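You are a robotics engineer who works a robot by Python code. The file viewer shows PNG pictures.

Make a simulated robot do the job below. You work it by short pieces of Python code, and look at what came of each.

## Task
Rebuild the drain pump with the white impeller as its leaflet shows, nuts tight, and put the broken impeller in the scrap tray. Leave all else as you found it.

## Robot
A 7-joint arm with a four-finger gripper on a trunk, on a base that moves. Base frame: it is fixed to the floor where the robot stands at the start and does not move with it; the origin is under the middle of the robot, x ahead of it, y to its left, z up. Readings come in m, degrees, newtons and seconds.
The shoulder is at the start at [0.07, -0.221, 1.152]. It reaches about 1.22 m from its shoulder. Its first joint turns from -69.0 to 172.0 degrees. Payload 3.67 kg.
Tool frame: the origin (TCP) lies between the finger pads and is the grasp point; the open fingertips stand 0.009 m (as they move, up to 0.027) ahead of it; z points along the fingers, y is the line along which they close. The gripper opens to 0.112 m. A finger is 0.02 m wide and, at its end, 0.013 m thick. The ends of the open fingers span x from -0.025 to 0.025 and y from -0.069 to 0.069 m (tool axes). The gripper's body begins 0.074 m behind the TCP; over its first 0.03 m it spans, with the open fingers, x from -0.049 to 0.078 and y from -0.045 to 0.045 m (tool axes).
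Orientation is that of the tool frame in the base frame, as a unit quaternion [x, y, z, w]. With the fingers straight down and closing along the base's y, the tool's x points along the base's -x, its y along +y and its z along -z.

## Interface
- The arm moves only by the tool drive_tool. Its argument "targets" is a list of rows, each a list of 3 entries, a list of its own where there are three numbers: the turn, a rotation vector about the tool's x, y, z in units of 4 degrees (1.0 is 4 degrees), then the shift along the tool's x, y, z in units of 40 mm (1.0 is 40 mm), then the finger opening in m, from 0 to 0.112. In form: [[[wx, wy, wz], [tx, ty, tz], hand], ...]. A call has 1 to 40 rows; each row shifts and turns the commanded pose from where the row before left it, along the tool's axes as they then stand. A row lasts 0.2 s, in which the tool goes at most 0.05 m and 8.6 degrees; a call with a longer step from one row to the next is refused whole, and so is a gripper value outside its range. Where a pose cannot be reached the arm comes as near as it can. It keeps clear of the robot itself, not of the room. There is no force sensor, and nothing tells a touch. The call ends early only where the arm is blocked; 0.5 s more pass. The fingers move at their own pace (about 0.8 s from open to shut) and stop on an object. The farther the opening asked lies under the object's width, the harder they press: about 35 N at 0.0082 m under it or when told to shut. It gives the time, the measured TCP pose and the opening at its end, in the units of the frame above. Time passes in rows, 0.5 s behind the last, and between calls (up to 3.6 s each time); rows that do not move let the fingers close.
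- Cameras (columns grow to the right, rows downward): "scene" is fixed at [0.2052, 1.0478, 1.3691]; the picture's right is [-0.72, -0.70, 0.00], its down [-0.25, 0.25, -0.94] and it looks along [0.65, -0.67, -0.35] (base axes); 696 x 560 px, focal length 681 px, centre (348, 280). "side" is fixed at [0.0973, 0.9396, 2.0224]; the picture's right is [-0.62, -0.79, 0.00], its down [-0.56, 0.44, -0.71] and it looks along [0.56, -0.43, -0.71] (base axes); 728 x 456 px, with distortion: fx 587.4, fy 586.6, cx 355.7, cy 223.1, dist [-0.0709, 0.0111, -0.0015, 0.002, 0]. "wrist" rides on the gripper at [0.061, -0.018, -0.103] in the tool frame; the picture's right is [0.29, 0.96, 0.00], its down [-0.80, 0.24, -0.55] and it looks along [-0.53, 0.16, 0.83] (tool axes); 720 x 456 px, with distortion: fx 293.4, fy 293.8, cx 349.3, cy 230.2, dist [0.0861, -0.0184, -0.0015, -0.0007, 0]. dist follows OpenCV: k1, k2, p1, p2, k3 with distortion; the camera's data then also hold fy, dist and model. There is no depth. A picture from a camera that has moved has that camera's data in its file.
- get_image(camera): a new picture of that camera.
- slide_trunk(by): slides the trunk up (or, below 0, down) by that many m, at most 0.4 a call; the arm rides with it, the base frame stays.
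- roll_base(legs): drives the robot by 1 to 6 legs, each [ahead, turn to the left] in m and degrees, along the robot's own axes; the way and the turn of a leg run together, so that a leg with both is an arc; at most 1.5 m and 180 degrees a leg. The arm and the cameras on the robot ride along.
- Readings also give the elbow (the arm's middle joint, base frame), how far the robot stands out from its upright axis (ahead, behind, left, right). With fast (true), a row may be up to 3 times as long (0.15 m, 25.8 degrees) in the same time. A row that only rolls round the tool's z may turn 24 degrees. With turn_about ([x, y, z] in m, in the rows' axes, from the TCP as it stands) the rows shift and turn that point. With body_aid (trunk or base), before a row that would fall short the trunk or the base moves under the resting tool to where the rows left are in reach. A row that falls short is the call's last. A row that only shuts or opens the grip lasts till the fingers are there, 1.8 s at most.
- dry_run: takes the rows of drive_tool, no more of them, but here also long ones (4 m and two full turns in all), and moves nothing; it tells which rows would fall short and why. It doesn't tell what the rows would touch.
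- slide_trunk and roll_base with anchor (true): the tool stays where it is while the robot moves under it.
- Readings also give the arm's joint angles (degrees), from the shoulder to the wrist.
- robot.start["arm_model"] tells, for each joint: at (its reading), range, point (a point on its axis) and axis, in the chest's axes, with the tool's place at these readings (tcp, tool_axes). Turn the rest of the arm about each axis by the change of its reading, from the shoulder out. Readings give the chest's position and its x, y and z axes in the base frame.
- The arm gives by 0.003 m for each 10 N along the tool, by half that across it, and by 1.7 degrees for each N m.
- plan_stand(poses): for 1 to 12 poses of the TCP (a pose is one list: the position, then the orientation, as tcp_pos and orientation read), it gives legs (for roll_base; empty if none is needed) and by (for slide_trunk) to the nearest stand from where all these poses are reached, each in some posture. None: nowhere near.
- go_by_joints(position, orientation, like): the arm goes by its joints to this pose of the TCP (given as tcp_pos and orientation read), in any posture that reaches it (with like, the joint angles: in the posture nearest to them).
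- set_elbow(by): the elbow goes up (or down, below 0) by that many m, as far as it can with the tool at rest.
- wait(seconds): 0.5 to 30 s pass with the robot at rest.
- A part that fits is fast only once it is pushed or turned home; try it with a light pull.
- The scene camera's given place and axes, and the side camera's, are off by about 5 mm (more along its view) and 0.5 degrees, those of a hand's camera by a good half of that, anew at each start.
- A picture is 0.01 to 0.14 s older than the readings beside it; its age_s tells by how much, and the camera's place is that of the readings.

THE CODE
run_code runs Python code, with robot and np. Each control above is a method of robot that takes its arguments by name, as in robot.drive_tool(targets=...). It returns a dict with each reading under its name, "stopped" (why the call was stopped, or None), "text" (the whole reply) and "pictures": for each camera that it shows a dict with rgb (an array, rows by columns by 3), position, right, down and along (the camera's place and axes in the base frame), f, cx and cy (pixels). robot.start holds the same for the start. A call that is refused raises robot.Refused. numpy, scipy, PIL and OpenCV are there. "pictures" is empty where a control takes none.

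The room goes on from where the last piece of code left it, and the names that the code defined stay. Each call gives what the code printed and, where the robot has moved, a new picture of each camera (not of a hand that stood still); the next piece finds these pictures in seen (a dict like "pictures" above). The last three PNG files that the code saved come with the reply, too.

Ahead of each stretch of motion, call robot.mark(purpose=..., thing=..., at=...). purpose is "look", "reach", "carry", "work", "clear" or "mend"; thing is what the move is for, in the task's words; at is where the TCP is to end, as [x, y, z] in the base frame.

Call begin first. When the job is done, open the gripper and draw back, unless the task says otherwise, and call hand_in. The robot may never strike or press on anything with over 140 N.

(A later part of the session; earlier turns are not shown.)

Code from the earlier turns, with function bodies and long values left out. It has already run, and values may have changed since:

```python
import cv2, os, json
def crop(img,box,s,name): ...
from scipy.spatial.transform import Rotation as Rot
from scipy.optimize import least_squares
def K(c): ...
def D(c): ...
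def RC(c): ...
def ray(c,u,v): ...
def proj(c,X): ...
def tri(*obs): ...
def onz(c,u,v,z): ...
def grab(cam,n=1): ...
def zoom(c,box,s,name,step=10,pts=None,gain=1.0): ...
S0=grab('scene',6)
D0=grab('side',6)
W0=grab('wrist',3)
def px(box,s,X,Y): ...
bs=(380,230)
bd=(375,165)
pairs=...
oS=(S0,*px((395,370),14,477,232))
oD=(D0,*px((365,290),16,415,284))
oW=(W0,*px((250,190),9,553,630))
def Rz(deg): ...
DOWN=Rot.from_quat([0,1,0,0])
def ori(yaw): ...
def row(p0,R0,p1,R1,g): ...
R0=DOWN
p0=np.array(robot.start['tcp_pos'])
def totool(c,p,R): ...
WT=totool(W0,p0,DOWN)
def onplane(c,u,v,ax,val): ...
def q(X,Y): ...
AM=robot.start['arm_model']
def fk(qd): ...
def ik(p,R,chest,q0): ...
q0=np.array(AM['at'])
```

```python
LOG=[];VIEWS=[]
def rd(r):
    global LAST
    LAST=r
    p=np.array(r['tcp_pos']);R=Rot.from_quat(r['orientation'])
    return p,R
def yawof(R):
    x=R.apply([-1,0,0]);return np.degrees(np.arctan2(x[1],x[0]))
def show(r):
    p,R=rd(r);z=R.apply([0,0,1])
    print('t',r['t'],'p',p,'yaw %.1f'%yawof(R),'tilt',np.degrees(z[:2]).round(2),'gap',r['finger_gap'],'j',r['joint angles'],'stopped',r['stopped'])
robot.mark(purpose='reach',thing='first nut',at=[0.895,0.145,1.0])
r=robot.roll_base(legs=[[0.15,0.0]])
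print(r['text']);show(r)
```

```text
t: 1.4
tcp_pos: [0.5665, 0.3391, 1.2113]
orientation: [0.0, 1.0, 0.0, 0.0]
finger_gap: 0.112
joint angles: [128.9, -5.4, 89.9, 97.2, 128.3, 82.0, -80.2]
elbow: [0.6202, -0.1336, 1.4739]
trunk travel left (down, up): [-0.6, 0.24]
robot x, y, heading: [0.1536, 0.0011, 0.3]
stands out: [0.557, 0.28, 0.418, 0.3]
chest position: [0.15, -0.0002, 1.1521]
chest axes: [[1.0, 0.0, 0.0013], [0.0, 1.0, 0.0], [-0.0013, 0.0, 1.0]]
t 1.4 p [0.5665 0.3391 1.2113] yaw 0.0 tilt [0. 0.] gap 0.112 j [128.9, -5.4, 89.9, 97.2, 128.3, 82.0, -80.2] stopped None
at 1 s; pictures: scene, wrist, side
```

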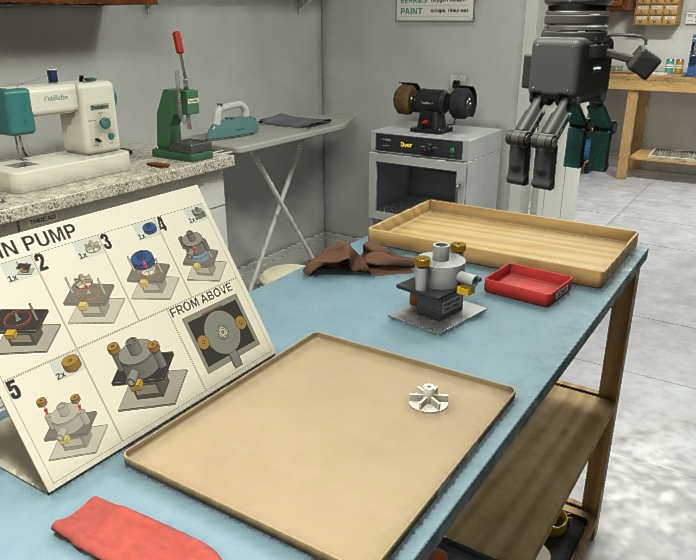

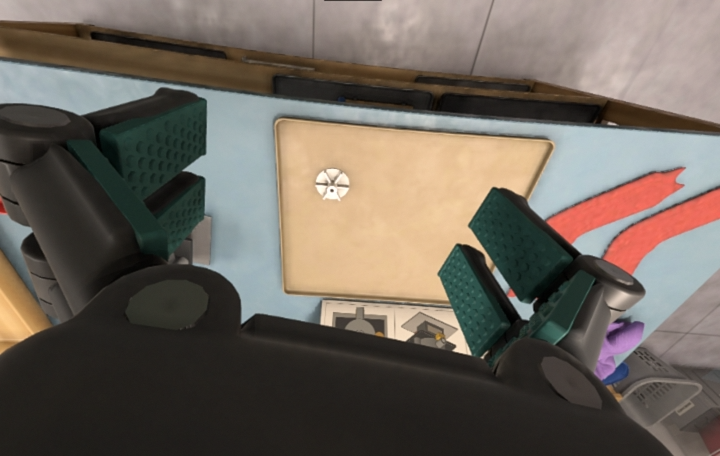

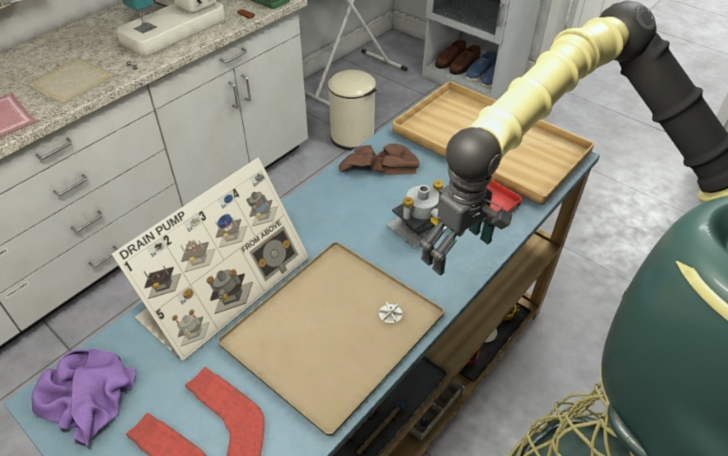

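```python
W1=grab('wrist',3)
print(W1['position'],W1['right'],W1['down'],W1['along'])
print(W0['position'],W0['right'],W0['down'],W0['along'])
print(fk(r['joint angles'])[0]+np.array(r['chest position']))
for i in range(2):
    rr=robot.get_image(camera='wrist');print({k:v for k,v in rr.items() if k!='pictures'},rr['pictures']['wrist']['position'])
print(os.listdir('.'))
```

```text
[0.5068 0.3205 1.3134] [-0.2877  0.9577 -0.0001] [0.7971 0.2396 0.5543] [ 0.5309  0.1595 -0.8323]
[0.3553 0.3219 1.314 ] [-0.2879  0.9577  0.0013] [0.7975 0.2388 0.5539] [ 0.5302  0.1606 -0.8326]
[0.5665 0.3403 1.2096]
{'stopped': None, 'text': 'taken', 'taken': ''} [0.5068 0.3205 1.3134]
{'stopped': None, 'text': 'taken', 'taken': ''} [0.5068 0.3205 1.3134]
['now.json', '.link', '.new', 'a.png', '.mark', 'c.png', '.shown', 'printed.txt', 'pics', 'b.png']
at 1 s; pictures: none, as the robot has not moved
```

```python
CMD={'p':np.array([0.567,0.340,1.210]),'yaw':0.0,'g':0.112}
def plan(wps,vmax=0.035,wmax=8.4,start=None):
    """wps: list of (pos,yaw,grip[,min rows]); straight legs."""
    s=dict(start or CMD);rows=[]
    for w in wps:
        p1=np.array(w[0],float);y1=float(w[1]);g1=w[2]
        d=np.linalg.norm(p1-s['p'])
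        n=max(1,int(np.ceil(d/vmax-1e-9)),int(np.ceil(abs(y1-s['yaw'])/(wmax if d>1e-9 else 23.5)-1e-9)),w[3] if len(w)>3 else 1)
        for i in range(n):
            a=i/n;b=(i+1)/n
            Ra=ori(s['yaw']+(y1-s['yaw'])*a)
            t=Ra.inv().apply((p1-s['p'])/n)/0.04
            rows.append([[0.0,0.0,-(y1-s['yaw'])/n/4],[float(x) for x in t],float(g1)])
        s={'p':p1,'yaw':y1,'g':g1}
    return rows,s
def go(wps,vmax=0.035,wmax=8.4,dry=True,**kw):
    global CMD
    rows,s=plan(wps,vmax,wmax)
    assert len(rows)<=40,len(rows)
    if dry:
        t=robot.dry_run(targets=rows)['text']
        if 'every row is in reach' not in t:
            print('DRY:',t);raise RuntimeError('dry')
    r=robot.drive_tool(targets=rows,**kw)
    CMD=s;show(r);p,R=rd(r)
    print('   n',len(rows),'cmd',s['p'],s['yaw'],'err mm',((p-s['p'])*1000).round(1),'fk err',((fk(r['joint angles'])[0]@np.array(r['chest axes'])+np.array(r['chest position'])-s['p'])*1000).round(1),'chest',r['chest position'])
    LOG.append((dict(s),{k:v for k,v in r.items() if k!='pictures'}))
    return r
def snap(name,n=3):
    c=grab('wrist',n);c['cmd']=dict(CMD);c['read']=(np.array(LAST['tcp_pos']),Rot.from_quat(LAST['orientation']));c['gap']=LAST['finger_gap'];V[name]=c;return c
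V={}
W1['cmd']=dict(CMD);W1['read']=(np.array(r['tcp_pos']),DOWN);V['w1']=W1
W0['cmd']={'p':np.array([.417,.34,1.21]),'yaw':0.,'g':.112};W0['read']=(np.array(robot.start['tcp_pos']),DOWN);V['w0']=W0
x,e=ik(np.array([.895,.145,.99]),DOWN,np.array([.15,0,1.152]),np.array(r['joint angles']));print(x)
robot.mark(purpose='reach',thing='first nut',at=[0.895,0.1455,1.0])
r=go([([0.84,0.15,1.11],-175,0.07)])
c=snap('a1')
```

```text
[ 110.0302   10.9633   70.082    88.0278  110.8654   75.6903 -109.0528]
t 6.8 p [0.8404 0.1492 1.1072] yaw -174.8 tilt [-0.23 -0.01] gap 0.0695 j [137.3, 2.6, 49.7, 92.6, 143.2, 63.6, 53.3] stopped None
   n 21 cmd [0.84 0.15 1.11] -175.0 err mm [ 0.4 -0.8 -2.8] fk err [ 1.3 -2.5 -0.2] chest [0.1517, -0.0014, 1.1528]
at 7 s; pictures: scene, wrist, side
```

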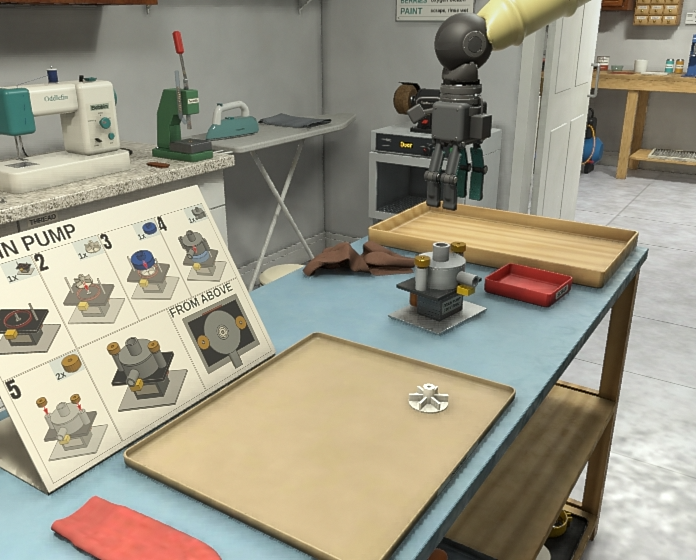

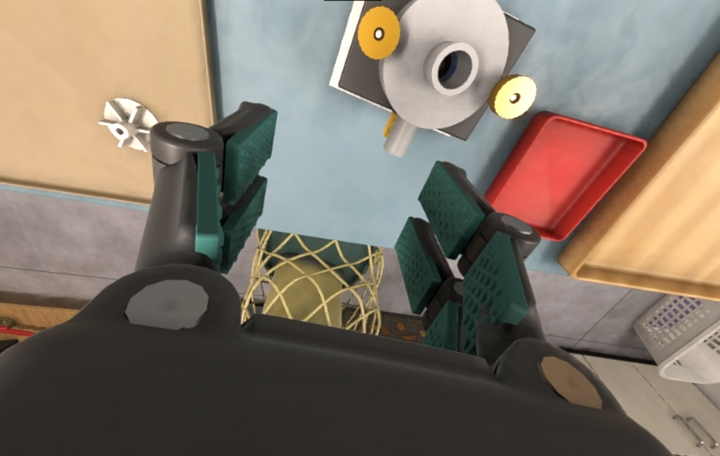

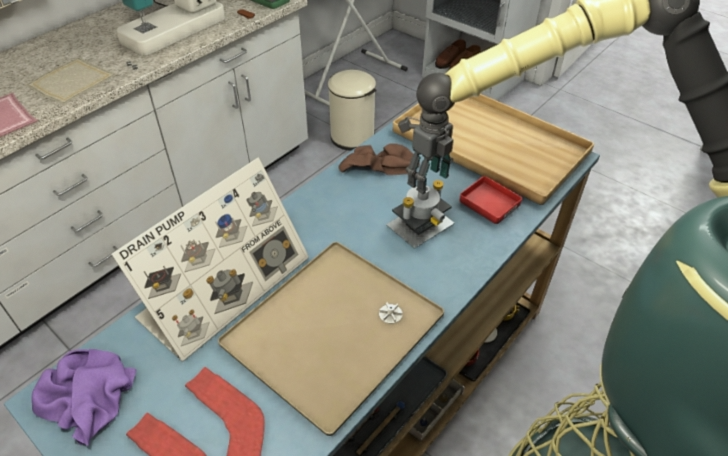

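```python
r=go([([0.895,0.1455,1.04],-280,0.042)])
c=snap('a2')
zoom(V['a1'],(320,0,560,170),5,'a.png')
zoom(V['a2'],(220,60,480,340),4,'b.png')
S=grab('scene',4);zoom(S,(370,150,510,330),6,'c.png')
```

```text
t 10.0 p [0.8951 0.1452 1.0372] yaw 79.9 tilt [-0.07  0.09] gap 0.0414 j [134.2, -3.7, 40.0, 87.0, 149.6, 57.3, 150.0] stopped None
   n 13 cmd [0.895  0.1455 1.04  ] -280.0 err mm [ 0.1 -0.3 -2.8] fk err [ 1.3 -0.9 -1.3] chest [0.1514, -0.0012, 1.1527]
at 10 s; pictures: scene, wrist, side, a.png, b.png, c.png
```

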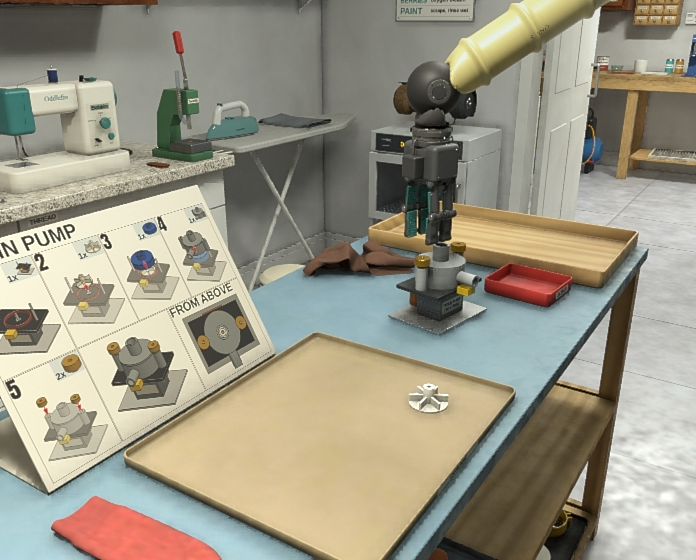

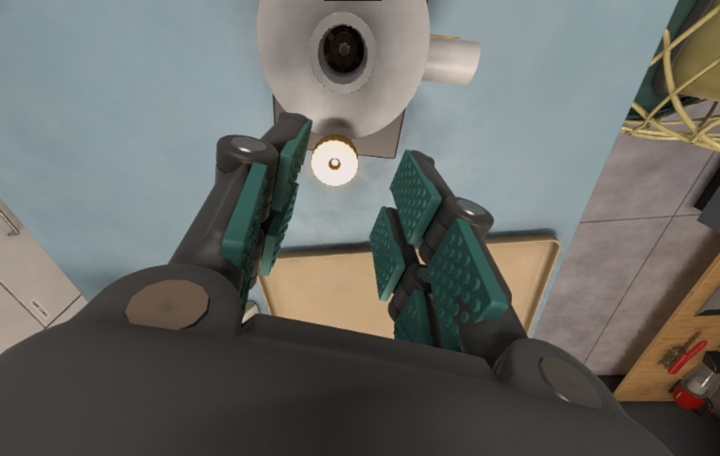

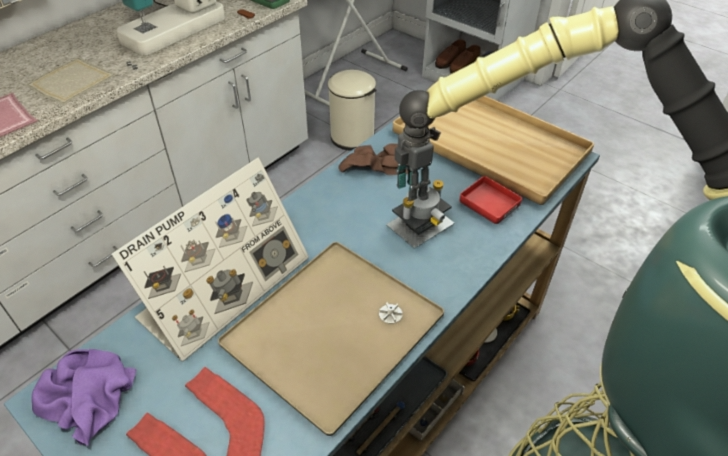

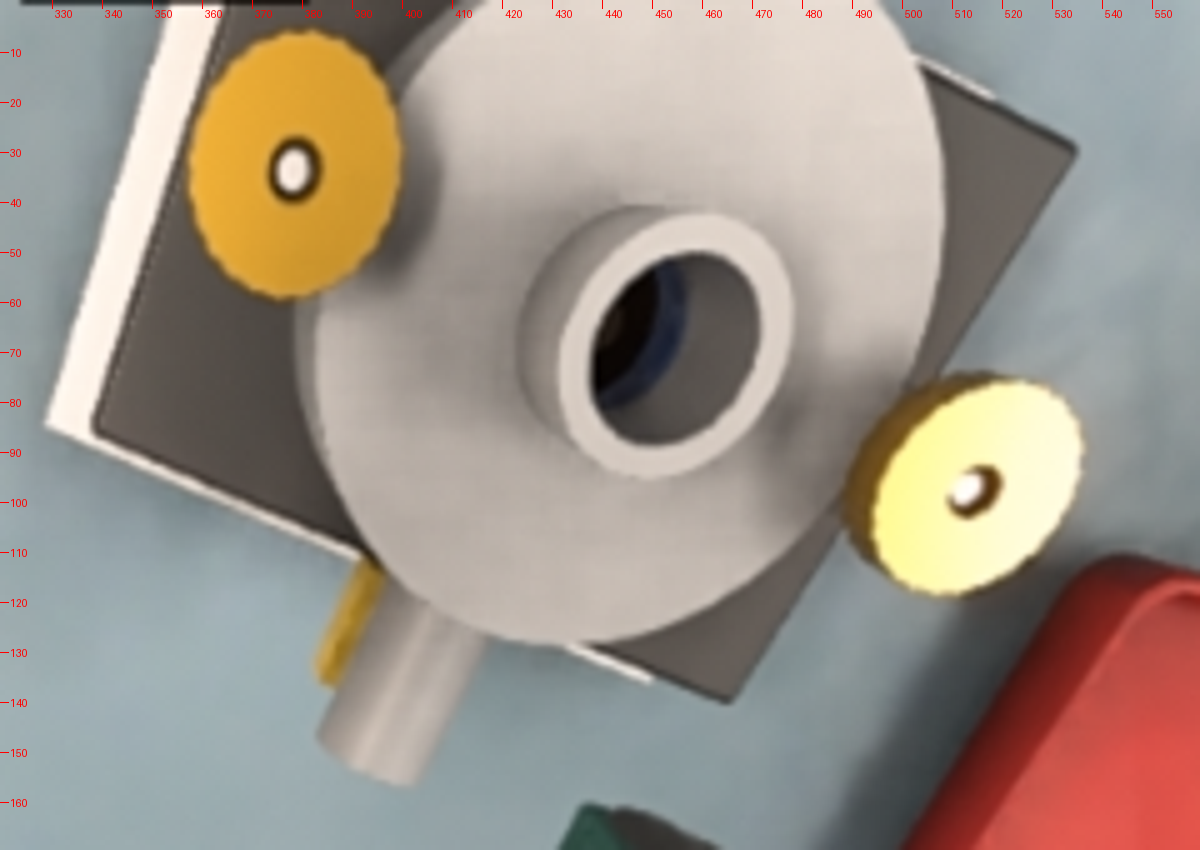

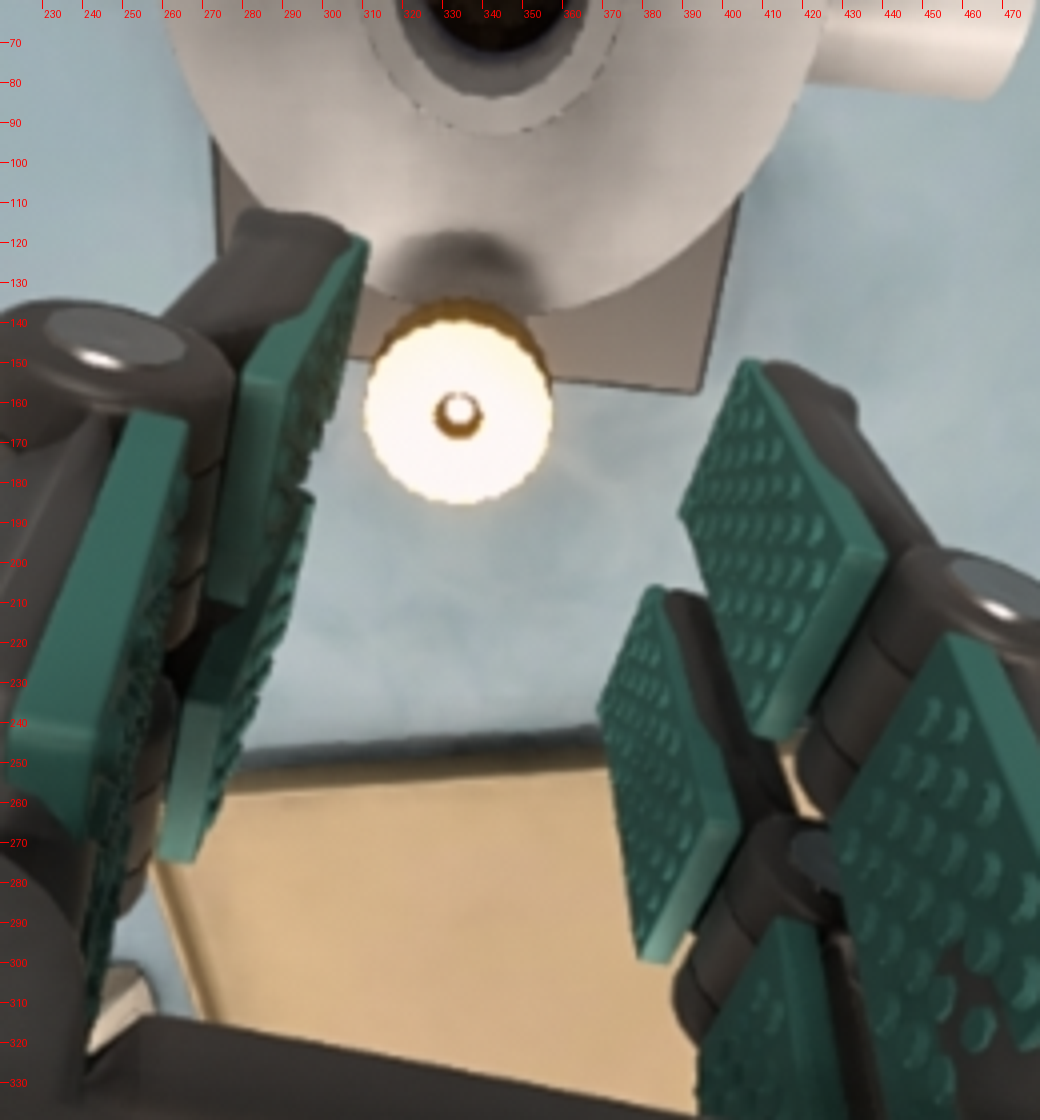

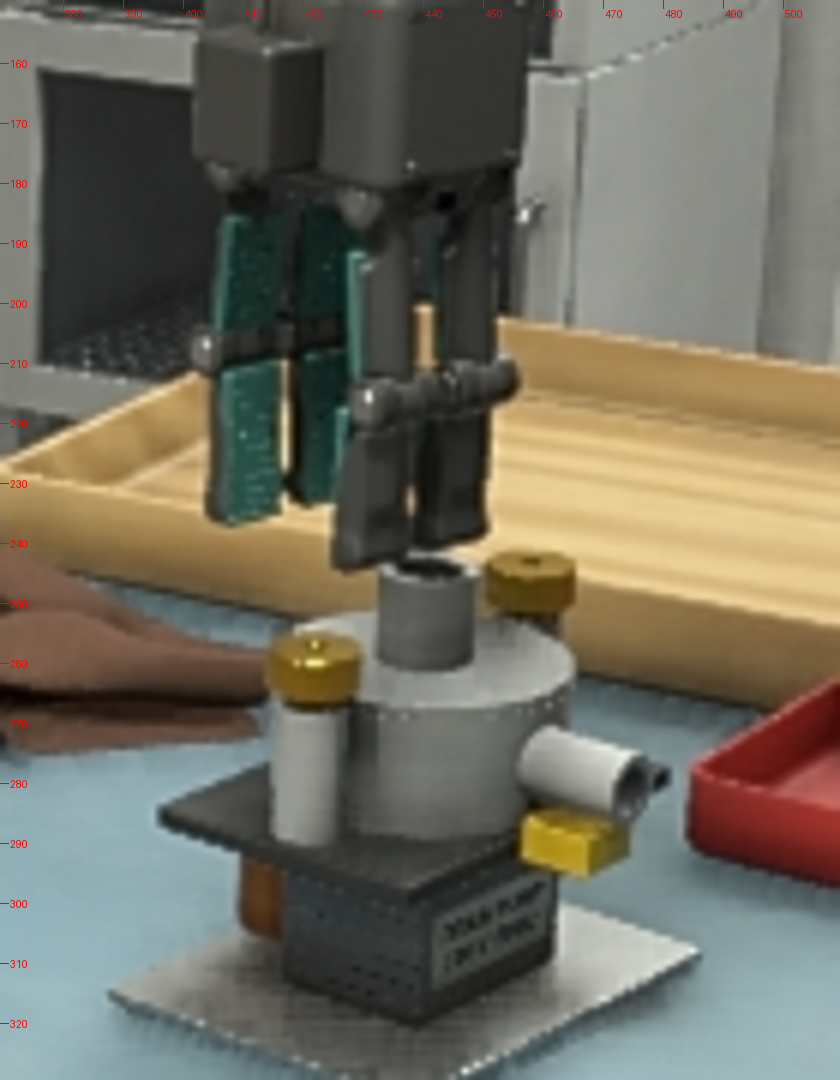

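```python
zoom(V['a2'],(290,0,400,110),9,'a.png')
zoom(V['a1'],(90,85,170,165),12,'b.png')
zoom(V['w1'],(305,158,360,212),16,'c.png')
for k in V: 
    c=V[k];t=totool(c,c['read'][0],c['read'][1]);print(k,t['position'],t['right'],t['down'],t['along'])
```

```text
w1 [ 0.0597 -0.0186 -0.1021] [0.2877 0.9577 0.0001] [-0.7971  0.2396 -0.5543] [-0.5309  0.1595  0.8323]
w0 [ 0.0621 -0.019  -0.1057] [ 0.2879  0.9577 -0.0013] [-0.7975  0.2388 -0.5539] [-0.5302  0.1606  0.8326]
a1 [ 0.0614 -0.0171 -0.1045] [0.2866 0.9581 0.001 ] [-0.7975  0.2392 -0.554 ] [-0.5308  0.1581  0.8325]
a2 [ 0.0606 -0.0193 -0.1045] [ 0.2893  0.9572 -0.0024] [-0.7982  0.2399 -0.5525] [-0.5283  0.1618  0.8334]
at 10 s; pictures: a.png, b.png, c.png
```

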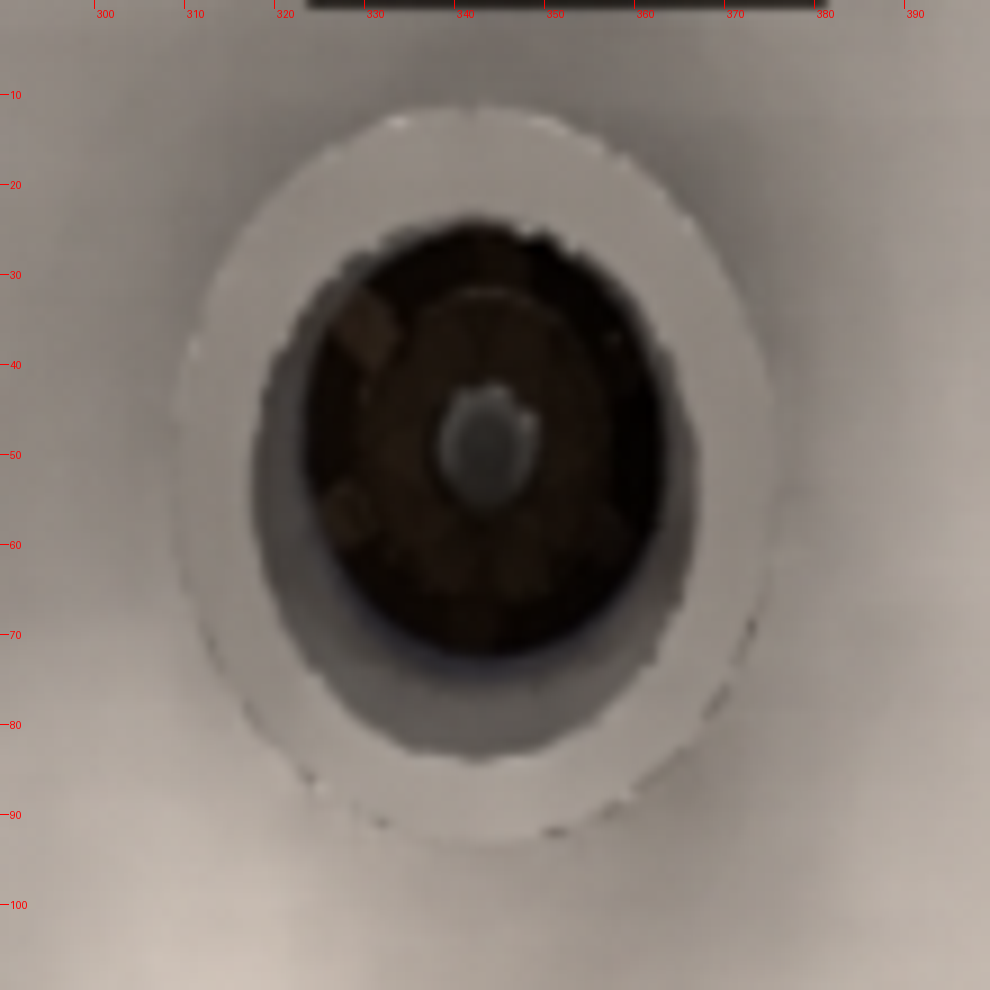

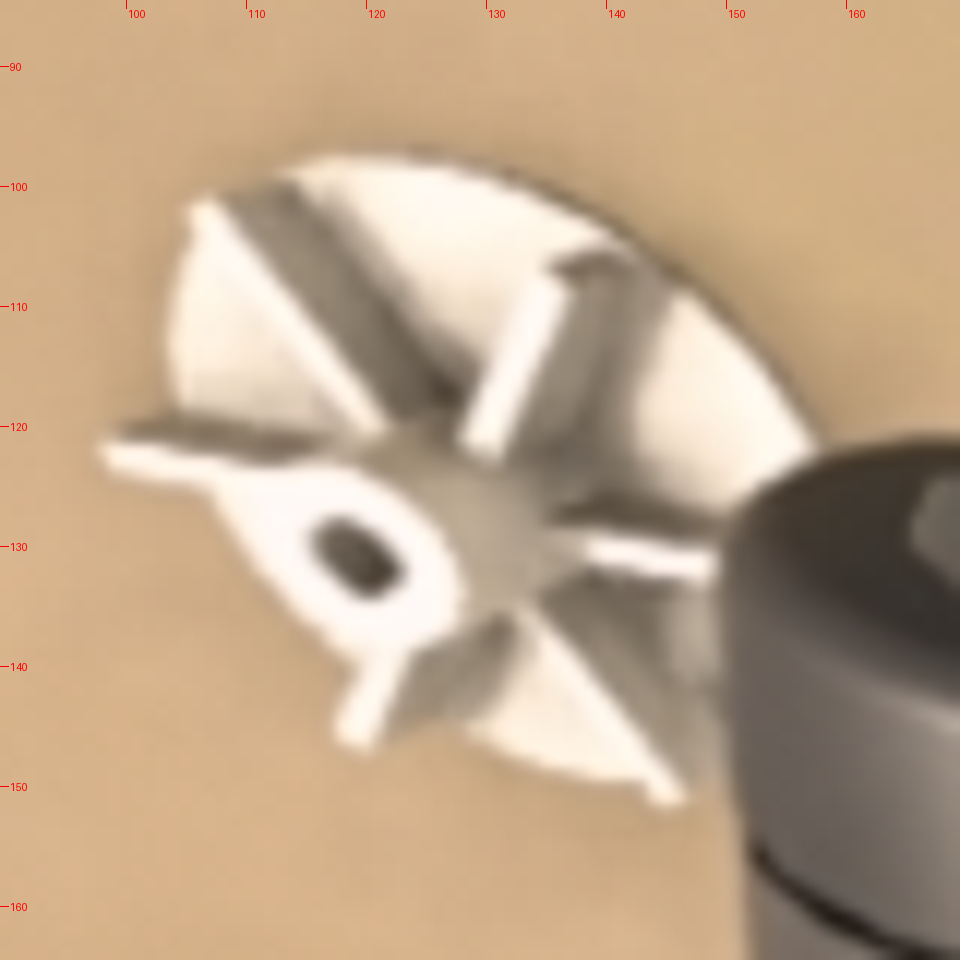

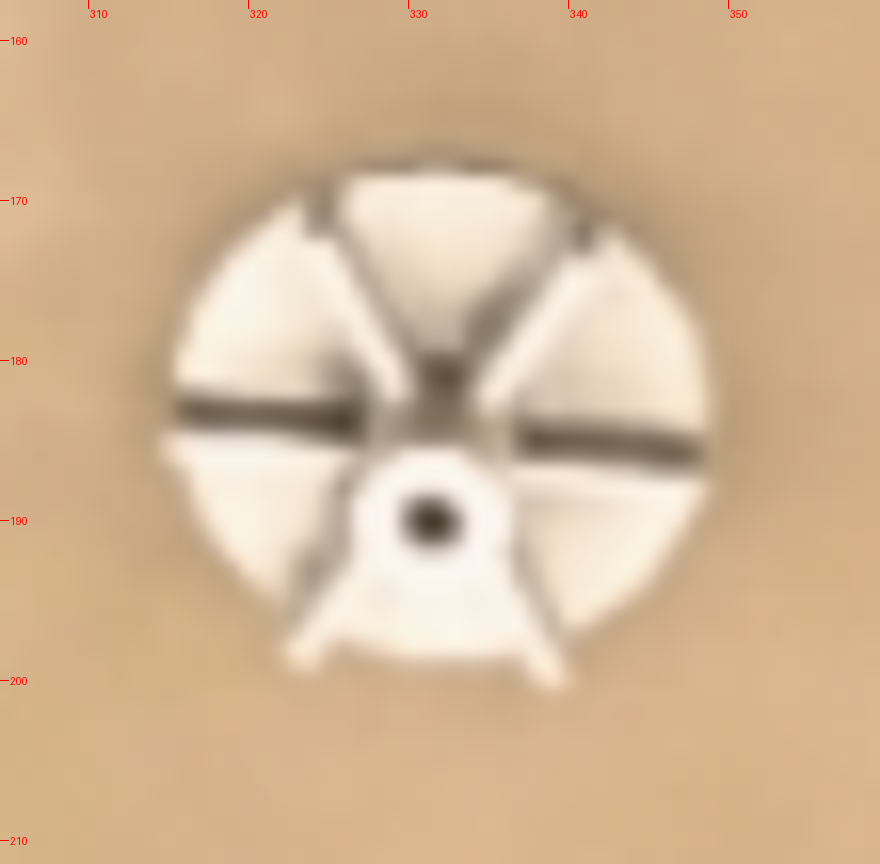

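```python
CT0=np.array([0.0610,-0.0184,-0.1038]);RT0=RC({'right':[0.2879,0.9577,0],'down':[-0.7975,0.2394,-0.5538],'along':[-0.5303,0.1596,0.8326]})
OBS=[] # (view, point, u, v, sigma)
def add(view,name,box,s,X,Y,sig=0.5): OBS.append((view,name,*px(box,s,X,Y),sig))
for k,(a,b) in pairs.items():
    sg=0.4 if k in('inlet','nutL','nutR') else 0.8
    add('S',k,bs,9,*a,sg);add('D',k,bd,10,*b,sg)
add('S','imp',(395,370),14,477,232,.4);add('D','imp',(365,290),16,415,284,.4);add('w0','imp',(250,190),9,553,630,.4)
add('w1','imp',(305,158),16,432,521,.4);add('a1','imp',(90,85),12,357,558,.4)
b=(320,0)
add('a1','nutL',b,5,295,170,.4);add('a1','nutR',b,5,975,492,.4);add('a1','inlet',b,5,675,349,.5)
add('a1','plate2',b,5,95,431,.8);add('a1','plate3',b,5,729,703,.8);add('a1','plate4',b,5,1078,151,.8);add('a1','base_c2',b,5,45,425,.8)
b=(220,60)
add('a2','nutL',b,4,458.5,415,.4);add('a2','plate2',b,4,698,394,.8);add('a2','inlet',(290,0),9,476,503,.6)
# finger pad tip corners: (view, side, index 0..3 from +x to -x)
FOBS=[]
for (X,Y),s,i in [((413,80),-1,0),((411,186),-1,1),((409,238),-1,2),((408,316),-1,3),((987,256),1,0),((938,328),1,1),((915,370),1,2),((877,428),1,3)]: FOBS.append((0.112,s,i,*px((0,60),2,X,Y)))
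for (X,Y),s,i in [((368,243),-1,0),((314,497),-1,2),((748,362),1,0),((680,513),1,1),((649,587),1,2),((597,710),1,3)]: FOBS.append((0.0414,s,i,*px((220,60),4,X,Y)))
def pose_meas(c):
    p,R=c['read'];Rc=Rot.from_matrix(RC(c).T@RT0)
    Rm=Rot.concatenate([R,Rc]).mean()
    p2=np.array(c['position'])-Rm.apply(CT0)
    return (p+p2)/2,Rm
def mkcam(base,pos,Rm):
    d=dict(base);d['position']=pos;d['right'],d['down'],d['along']=Rm;return d
def BA(verbose=True,usef=True,circ=[]):
    global CT,RT,SC,DC,PT,VP,FG,OFF
    views=sorted({o[0] for o in OBS}-{'S','D'}|{o[0] for o in circ}-{'S','D'});names=sorted({o[1] for o in OBS});gaps=sorted({f[0] for f in FOBS})
    pm={v:pose_meas(V[v]) for v in views}
    def unpack(x):
        ct=CT0+x[0:3]/1000;rt=RT0@Rot.from_rotvec(np.radians(x[3:6])).as_matrix()
        sc=mkcam(S0,S0['position']+x[6:9]/1000,RC(S0)@Rot.from_rotvec(np.radians(x[9:12])).as_matrix())
        dc=mkcam(D0,D0['position']+x[12:15]/1000,RC(D0)@Rot.from_rotvec(np.radians(x[15:18])).as_matrix())
        off=x[18:21];i=21;cams={'S':sc,'D':dc};vp={}
        for v in views:
            p=pm[v][0]+x[i:i+3]/1000;R=Rot.from_rotvec(np.radians(x[i+3:i+6]))*pm[v][1];i+=6
            vp[v]=(p,R);cams[v]=mkcam(W0,p+R.apply(ct),rt@R.as_matrix().T)
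        pts={}
        for n in names: pts[n]=x[i:i+3]/1000;i+=3
        return ct,rt,cams,vp,pts,off,x[i:]
    def f(x,rep=False):
        ct,rt,cams,vp,pts,off,fg=unpack(x)
        r=[x[0:3]/2.5,x[3:6]/.3,x[6:9]/5,x[9:12]/.4,x[12:15]/5,x[15:18]/.4,off/3];i=21
        for v in views:
            r+=[x[i:i+3]/.7,x[i+3:i+6]/.08];i+=6
            if v[0]!='w' and not V[v].get('loaded'): r.append(((vp[v][0]-V[v]['cmd']['p'])*1000-off)/.6)
        for v,n,u,w,sg in OBS:
            e=proj(cams[v],pts[n])[0]-[u,w];r.append(e/sg)
            if rep and np.abs(e).max()>1.5*sg:print(v,n,e.round(2))
        wt=mkcam(W0,ct,rt)
        for g,s,k,u,w in FOBS:
            xx=[fg[0],fg[1],-fg[1],-fg[0]][k]/1000
            e=proj(wt,[xx,s*(g/2+fg[2]/1000),fg[3+gaps.index(g)]/1000])[0]-[u,w];r.append(e/(1.0 if usef else 30))
            if rep and np.abs(e).max()>1.2:print('F',g,s,k,e.round(2))
        r.append([(fg[0]-24.5)/1,(fg[1]-5.3)/1,fg[2]/1,(fg[3+gaps.index(0.112)]-8.7)/.7])
        return np.concatenate(r)
    x0=[np.zeros(21+6*len(views))]
    for n in names:
        ob=[({'S':S0,'D':D0}.get(v) or V[v],u,w) for v,m,u,w,_ in OBS if m==n]
        x0.append(1000*(tri(*ob)[0] if len(ob)>1 else onz(*ob[0],.925)))
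    x0.append([25,5,0]+[20]*len(gaps));x0=np.concatenate(x0)
    s=least_squares(f,x0,loss='soft_l1',f_scale=2);f(s.x,verbose)
    CT,RT,cams,VP,PT,OFF,FG=unpack(s.x);SC=cams['S'];DC=cams['D']
    cov=np.linalg.pinv(s.jac.T@s.jac);sd=np.sqrt(np.diag(cov))
    print('cost',s.cost,'cam',s.x[:6].round(2),'sd',sd[:6].round(2),'off',OFF.round(2),'fingers',FG.round(2),gaps)
    for j,n in enumerate(names): print(n,PT[n],sd[21+6*len(views)+3*j:][:3].round(2))
    return cams
cams=BA(usef=False);cams=BA()
```

```text
F 0.112 -1 0 [ 1.05 -1.24]
F 0.112 -1 1 [ 1.26 -1.38]
F 0.112 -1 2 [ 1.69 -2.38]
F 0.112 -1 3 [ 0.98 -1.91]
F 0.112 1 0 [-2.43 -3.6 ]
F 0.112 1 1 [-1.88 -1.53]
F 0.112 1 2 [-1.88 -4.07]
F 0.112 1 3 [-1.22 -3.31]
F 0.0414 1 0 [-1.67 -0.89]
cost 6.666391480175781 cam [-3.36  2.97 -0.36  0.32 -0.17 -0.01] sd [0.85 1.04 2.28 0.19 0.17 0.19] off [ 0.59 -0.82 -2.28] fingers [24.5   5.3   0.04 23.28  8.68] [0.0414, 0.112]
base_c1 [0.9577 0.1728 0.8556] [4.45 4.79 5.11]
base_c2 [0.8434 0.1702 0.8548] [0.93 1.   3.46]
base_c3 [0.8476 0.0145 0.8528] [3.86 5.52 5.23]
imp [0.7183 0.3597 0.8792] [0.88 0.74 2.83]
inlet [0.9017 0.0953 0.9872] [0.77 0.71 3.18]
nutL [0.9011 0.1491 0.976 ] [0.69 0.65 3.  ]
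nutR [0.9018 0.0414 0.9764] [0.9  1.22 3.4 ]
outlet [0.8259 0.0946 0.9365] [3.37 4.63 4.4 ]
plate1 [0.9453 0.1664 0.9174] [4.13 4.55 4.64]
plate2 [0.8548 0.1618 0.9171] [0.7  0.74 3.24]
plate3 [0.8558 0.027  0.9151] [0.99 1.48 3.68]
plate4 [0.9224 0.0992 1.0655] [0.83 1.13 0.57]
cost 10.302185746985586 cam [-2.97  2.47  0.73  0.31 -0.18  0.13] sd [0.5  0.33 0.88 0.11 0.14 0.11] off [ 0.63 -0.83 -2.25] fingers [24.56  5.49  0.48 25.9   8.59] [0.0414, 0.112]
base_c1 [0.958  0.1728 0.8529] [4.44 4.8  4.3 ]
base_c2 [0.8436 0.1703 0.8524] [0.89 0.95 2.2 ]
base_c3 [0.848  0.0141 0.8501] [3.86 5.52 4.4 ]
imp [0.718  0.36   0.8774] [0.73 0.7  1.52]
inlet [0.9022 0.0951 0.9845] [0.59 0.61 1.77]
nutL [0.9015 0.1493 0.9735] [0.54 0.55 1.59]
nutR [0.9025 0.0408 0.9736] [0.68 1.07 2.05]
outlet [0.8263 0.0944 0.934 ] [3.36 4.63 3.55]
plate1 [0.9457 0.1663 0.9148] [4.12 4.55 3.79]
plate2 [0.855  0.1619 0.9146] [0.69 0.7  1.97]
plate3 [0.8563 0.0265 0.9124] [0.88 1.37 2.45]
plate4 [ 1.009  -0.1362  0.5728] [1.86 1.74 0.82]
at 10 s; pictures: none, as the robot has not moved
```

```python
OBS[:]=[o for o in OBS if o[1]!='plate4']
cams=BA(verbose=False)
p,R=VP['a2']
tips=[p+R.apply([x,s*.0212,.0259]) for s in(-1,1) for x in(.0246,.0055,-.0055,-.0246)]
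def circle(c,r,n=40): 
    a=np.linspace(0,2*np.pi,n,endpoint=False);return np.array(c)+np.c_[r*np.cos(a),r*np.sin(a),0*a]
ctr=(PT['nutL']+PT['nutR'])/2
pts=np.vstack([tips,circle(PT['nutL'],.0128),circle(PT['nutL']-[0,0,.013],.0128),circle(PT['inlet'],.015),circle(PT['inlet']-[0,0,.027],.015),circle(PT['inlet']-[0,0,.027],.0425,80)])
zoom(S,(395,215,475,295),13,'a.png',pts=proj(SC,pts),gain=1.3)
zoom(V['a2'],(240,0,440,200),5,'b.png',pts=proj(cams['a2'],pts))
zoom(V['a1'],(320,0,560,170),5,'c.png',pts=proj(cams['a1'],pts))
```

```text
cost 10.302185740656771 cam [-2.97  2.47  0.73  0.31 -0.18  0.13] sd [0.5  0.33 0.88 0.11 0.14 0.11] off [ 0.63 -0.83 -2.25] fingers [24.56  5.49  0.48 25.9   8.59] [0.0414, 0.112]
base_c1 [0.958  0.1728 0.8529] [4.44 4.8  4.3 ]
base_c2 [0.8436 0.1703 0.8524] [0.89 0.95 2.2 ]
base_c3 [0.848  0.0141 0.8501] [3.86 5.52 4.4 ]
imp [0.718  0.36   0.8774] [0.73 0.7  1.52]
inlet [0.9022 0.0951 0.9845] [0.59 0.61 1.77]
nutL [0.9015 0.1493 0.9735] [0.54 0.55 1.59]
nutR [0.9025 0.0408 0.9736] [0.68 1.07 2.05]
outlet [0.8263 0.0944 0.934 ] [3.36 4.63 3.55]
plate1 [0.9457 0.1663 0.9148] [4.12 4.55 3.79]
plate2 [0.855  0.1619 0.9146] [0.69 0.7  1.97]
plate3 [0.8563 0.0265 0.9124] [0.88 1.37 2.45]
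at 10 s; pictures: a.png, b.png, c.png
```

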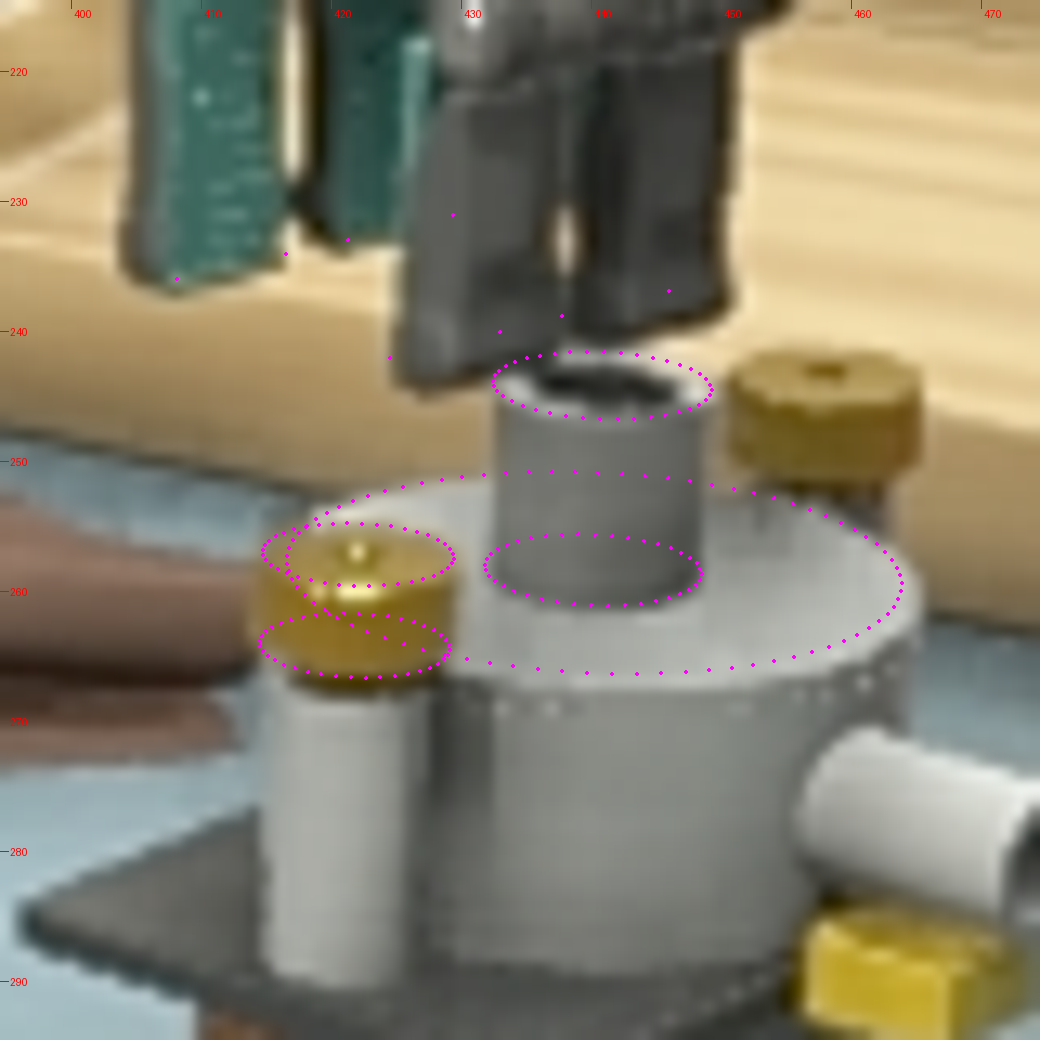

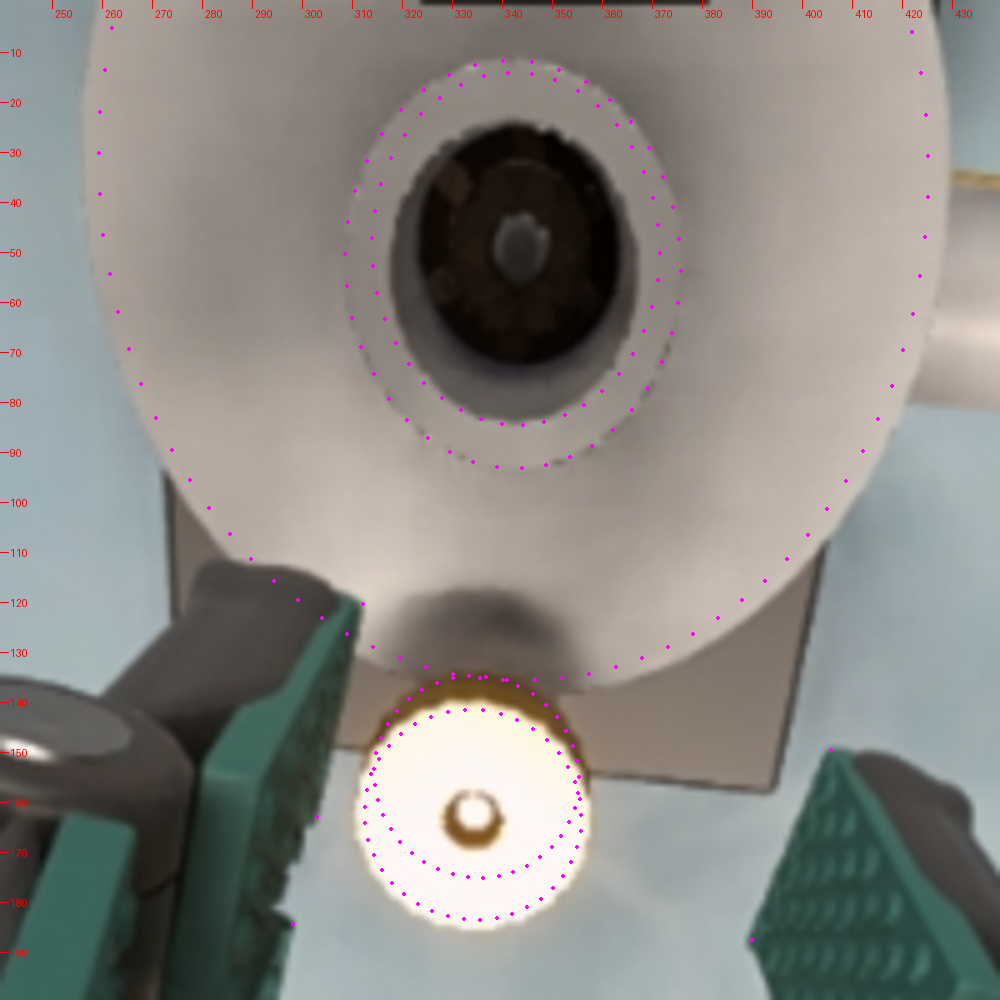

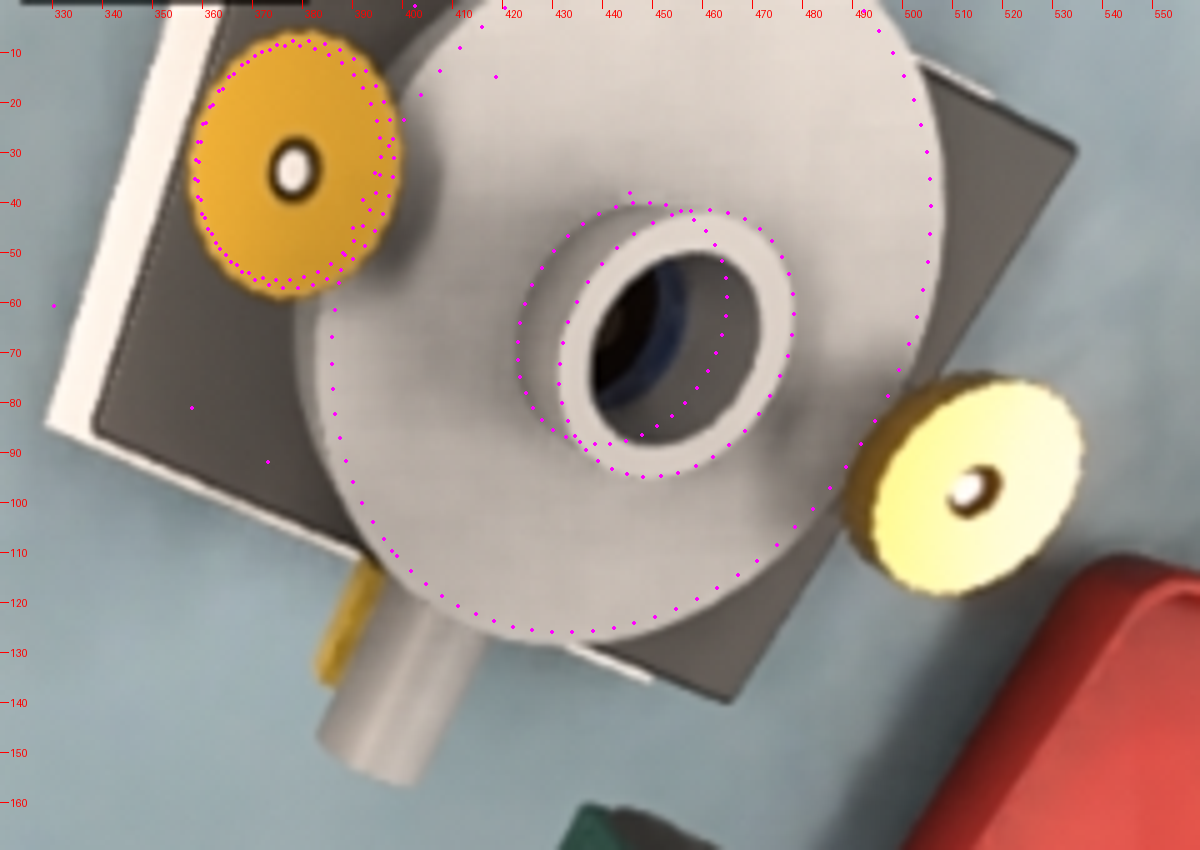

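```python
NL=np.array([0.9009,0.1501,0.9925])
robot.mark(purpose='reach',thing='first nut',at=NL.tolist())
r=go([(NL+[0,0,.02],-294,0.042,3),(NL,-294,0.042,2)])
c=snap('a3')
def wcam(c,usecmd=True):
    p,R=pose_meas(c)
    if usecmd: p=0.35*p+0.65*(c['cmd']['p']+OFF/1000)
    return mkcam(W0,p+R.apply(CT),RT@R.as_matrix().T)
def tcam(): return mkcam(W0,CT,RT)
pts=np.vstack([circle([0,0,.0162],.0135),[[0,0,.0162]]])
zoom(c,(270,130,430,290),6,'a.png',pts=proj(tcam(),pts))
S=grab('scene',4);zoom(S,(395,215,475,295),12,'b.png',gain=1.3)
```

```text
t 11.6 p [0.9028 0.15   0.9914] yaw 66.3 tilt [-0.32  0.07] gap 0.0414 j [132.3, -6.8, 36.3, 86.5, 152.5, 53.2, 161.5] stopped None
   n 5 cmd [0.9009 0.1501 0.9925] -294.0 err mm [ 1.9 -0.1 -1.1] fk err [ 1.  -1.1  0.1] chest [0.1512, -0.0011, 1.1527]
at 12 s; pictures: scene, wrist, side, a.png, b.png
```

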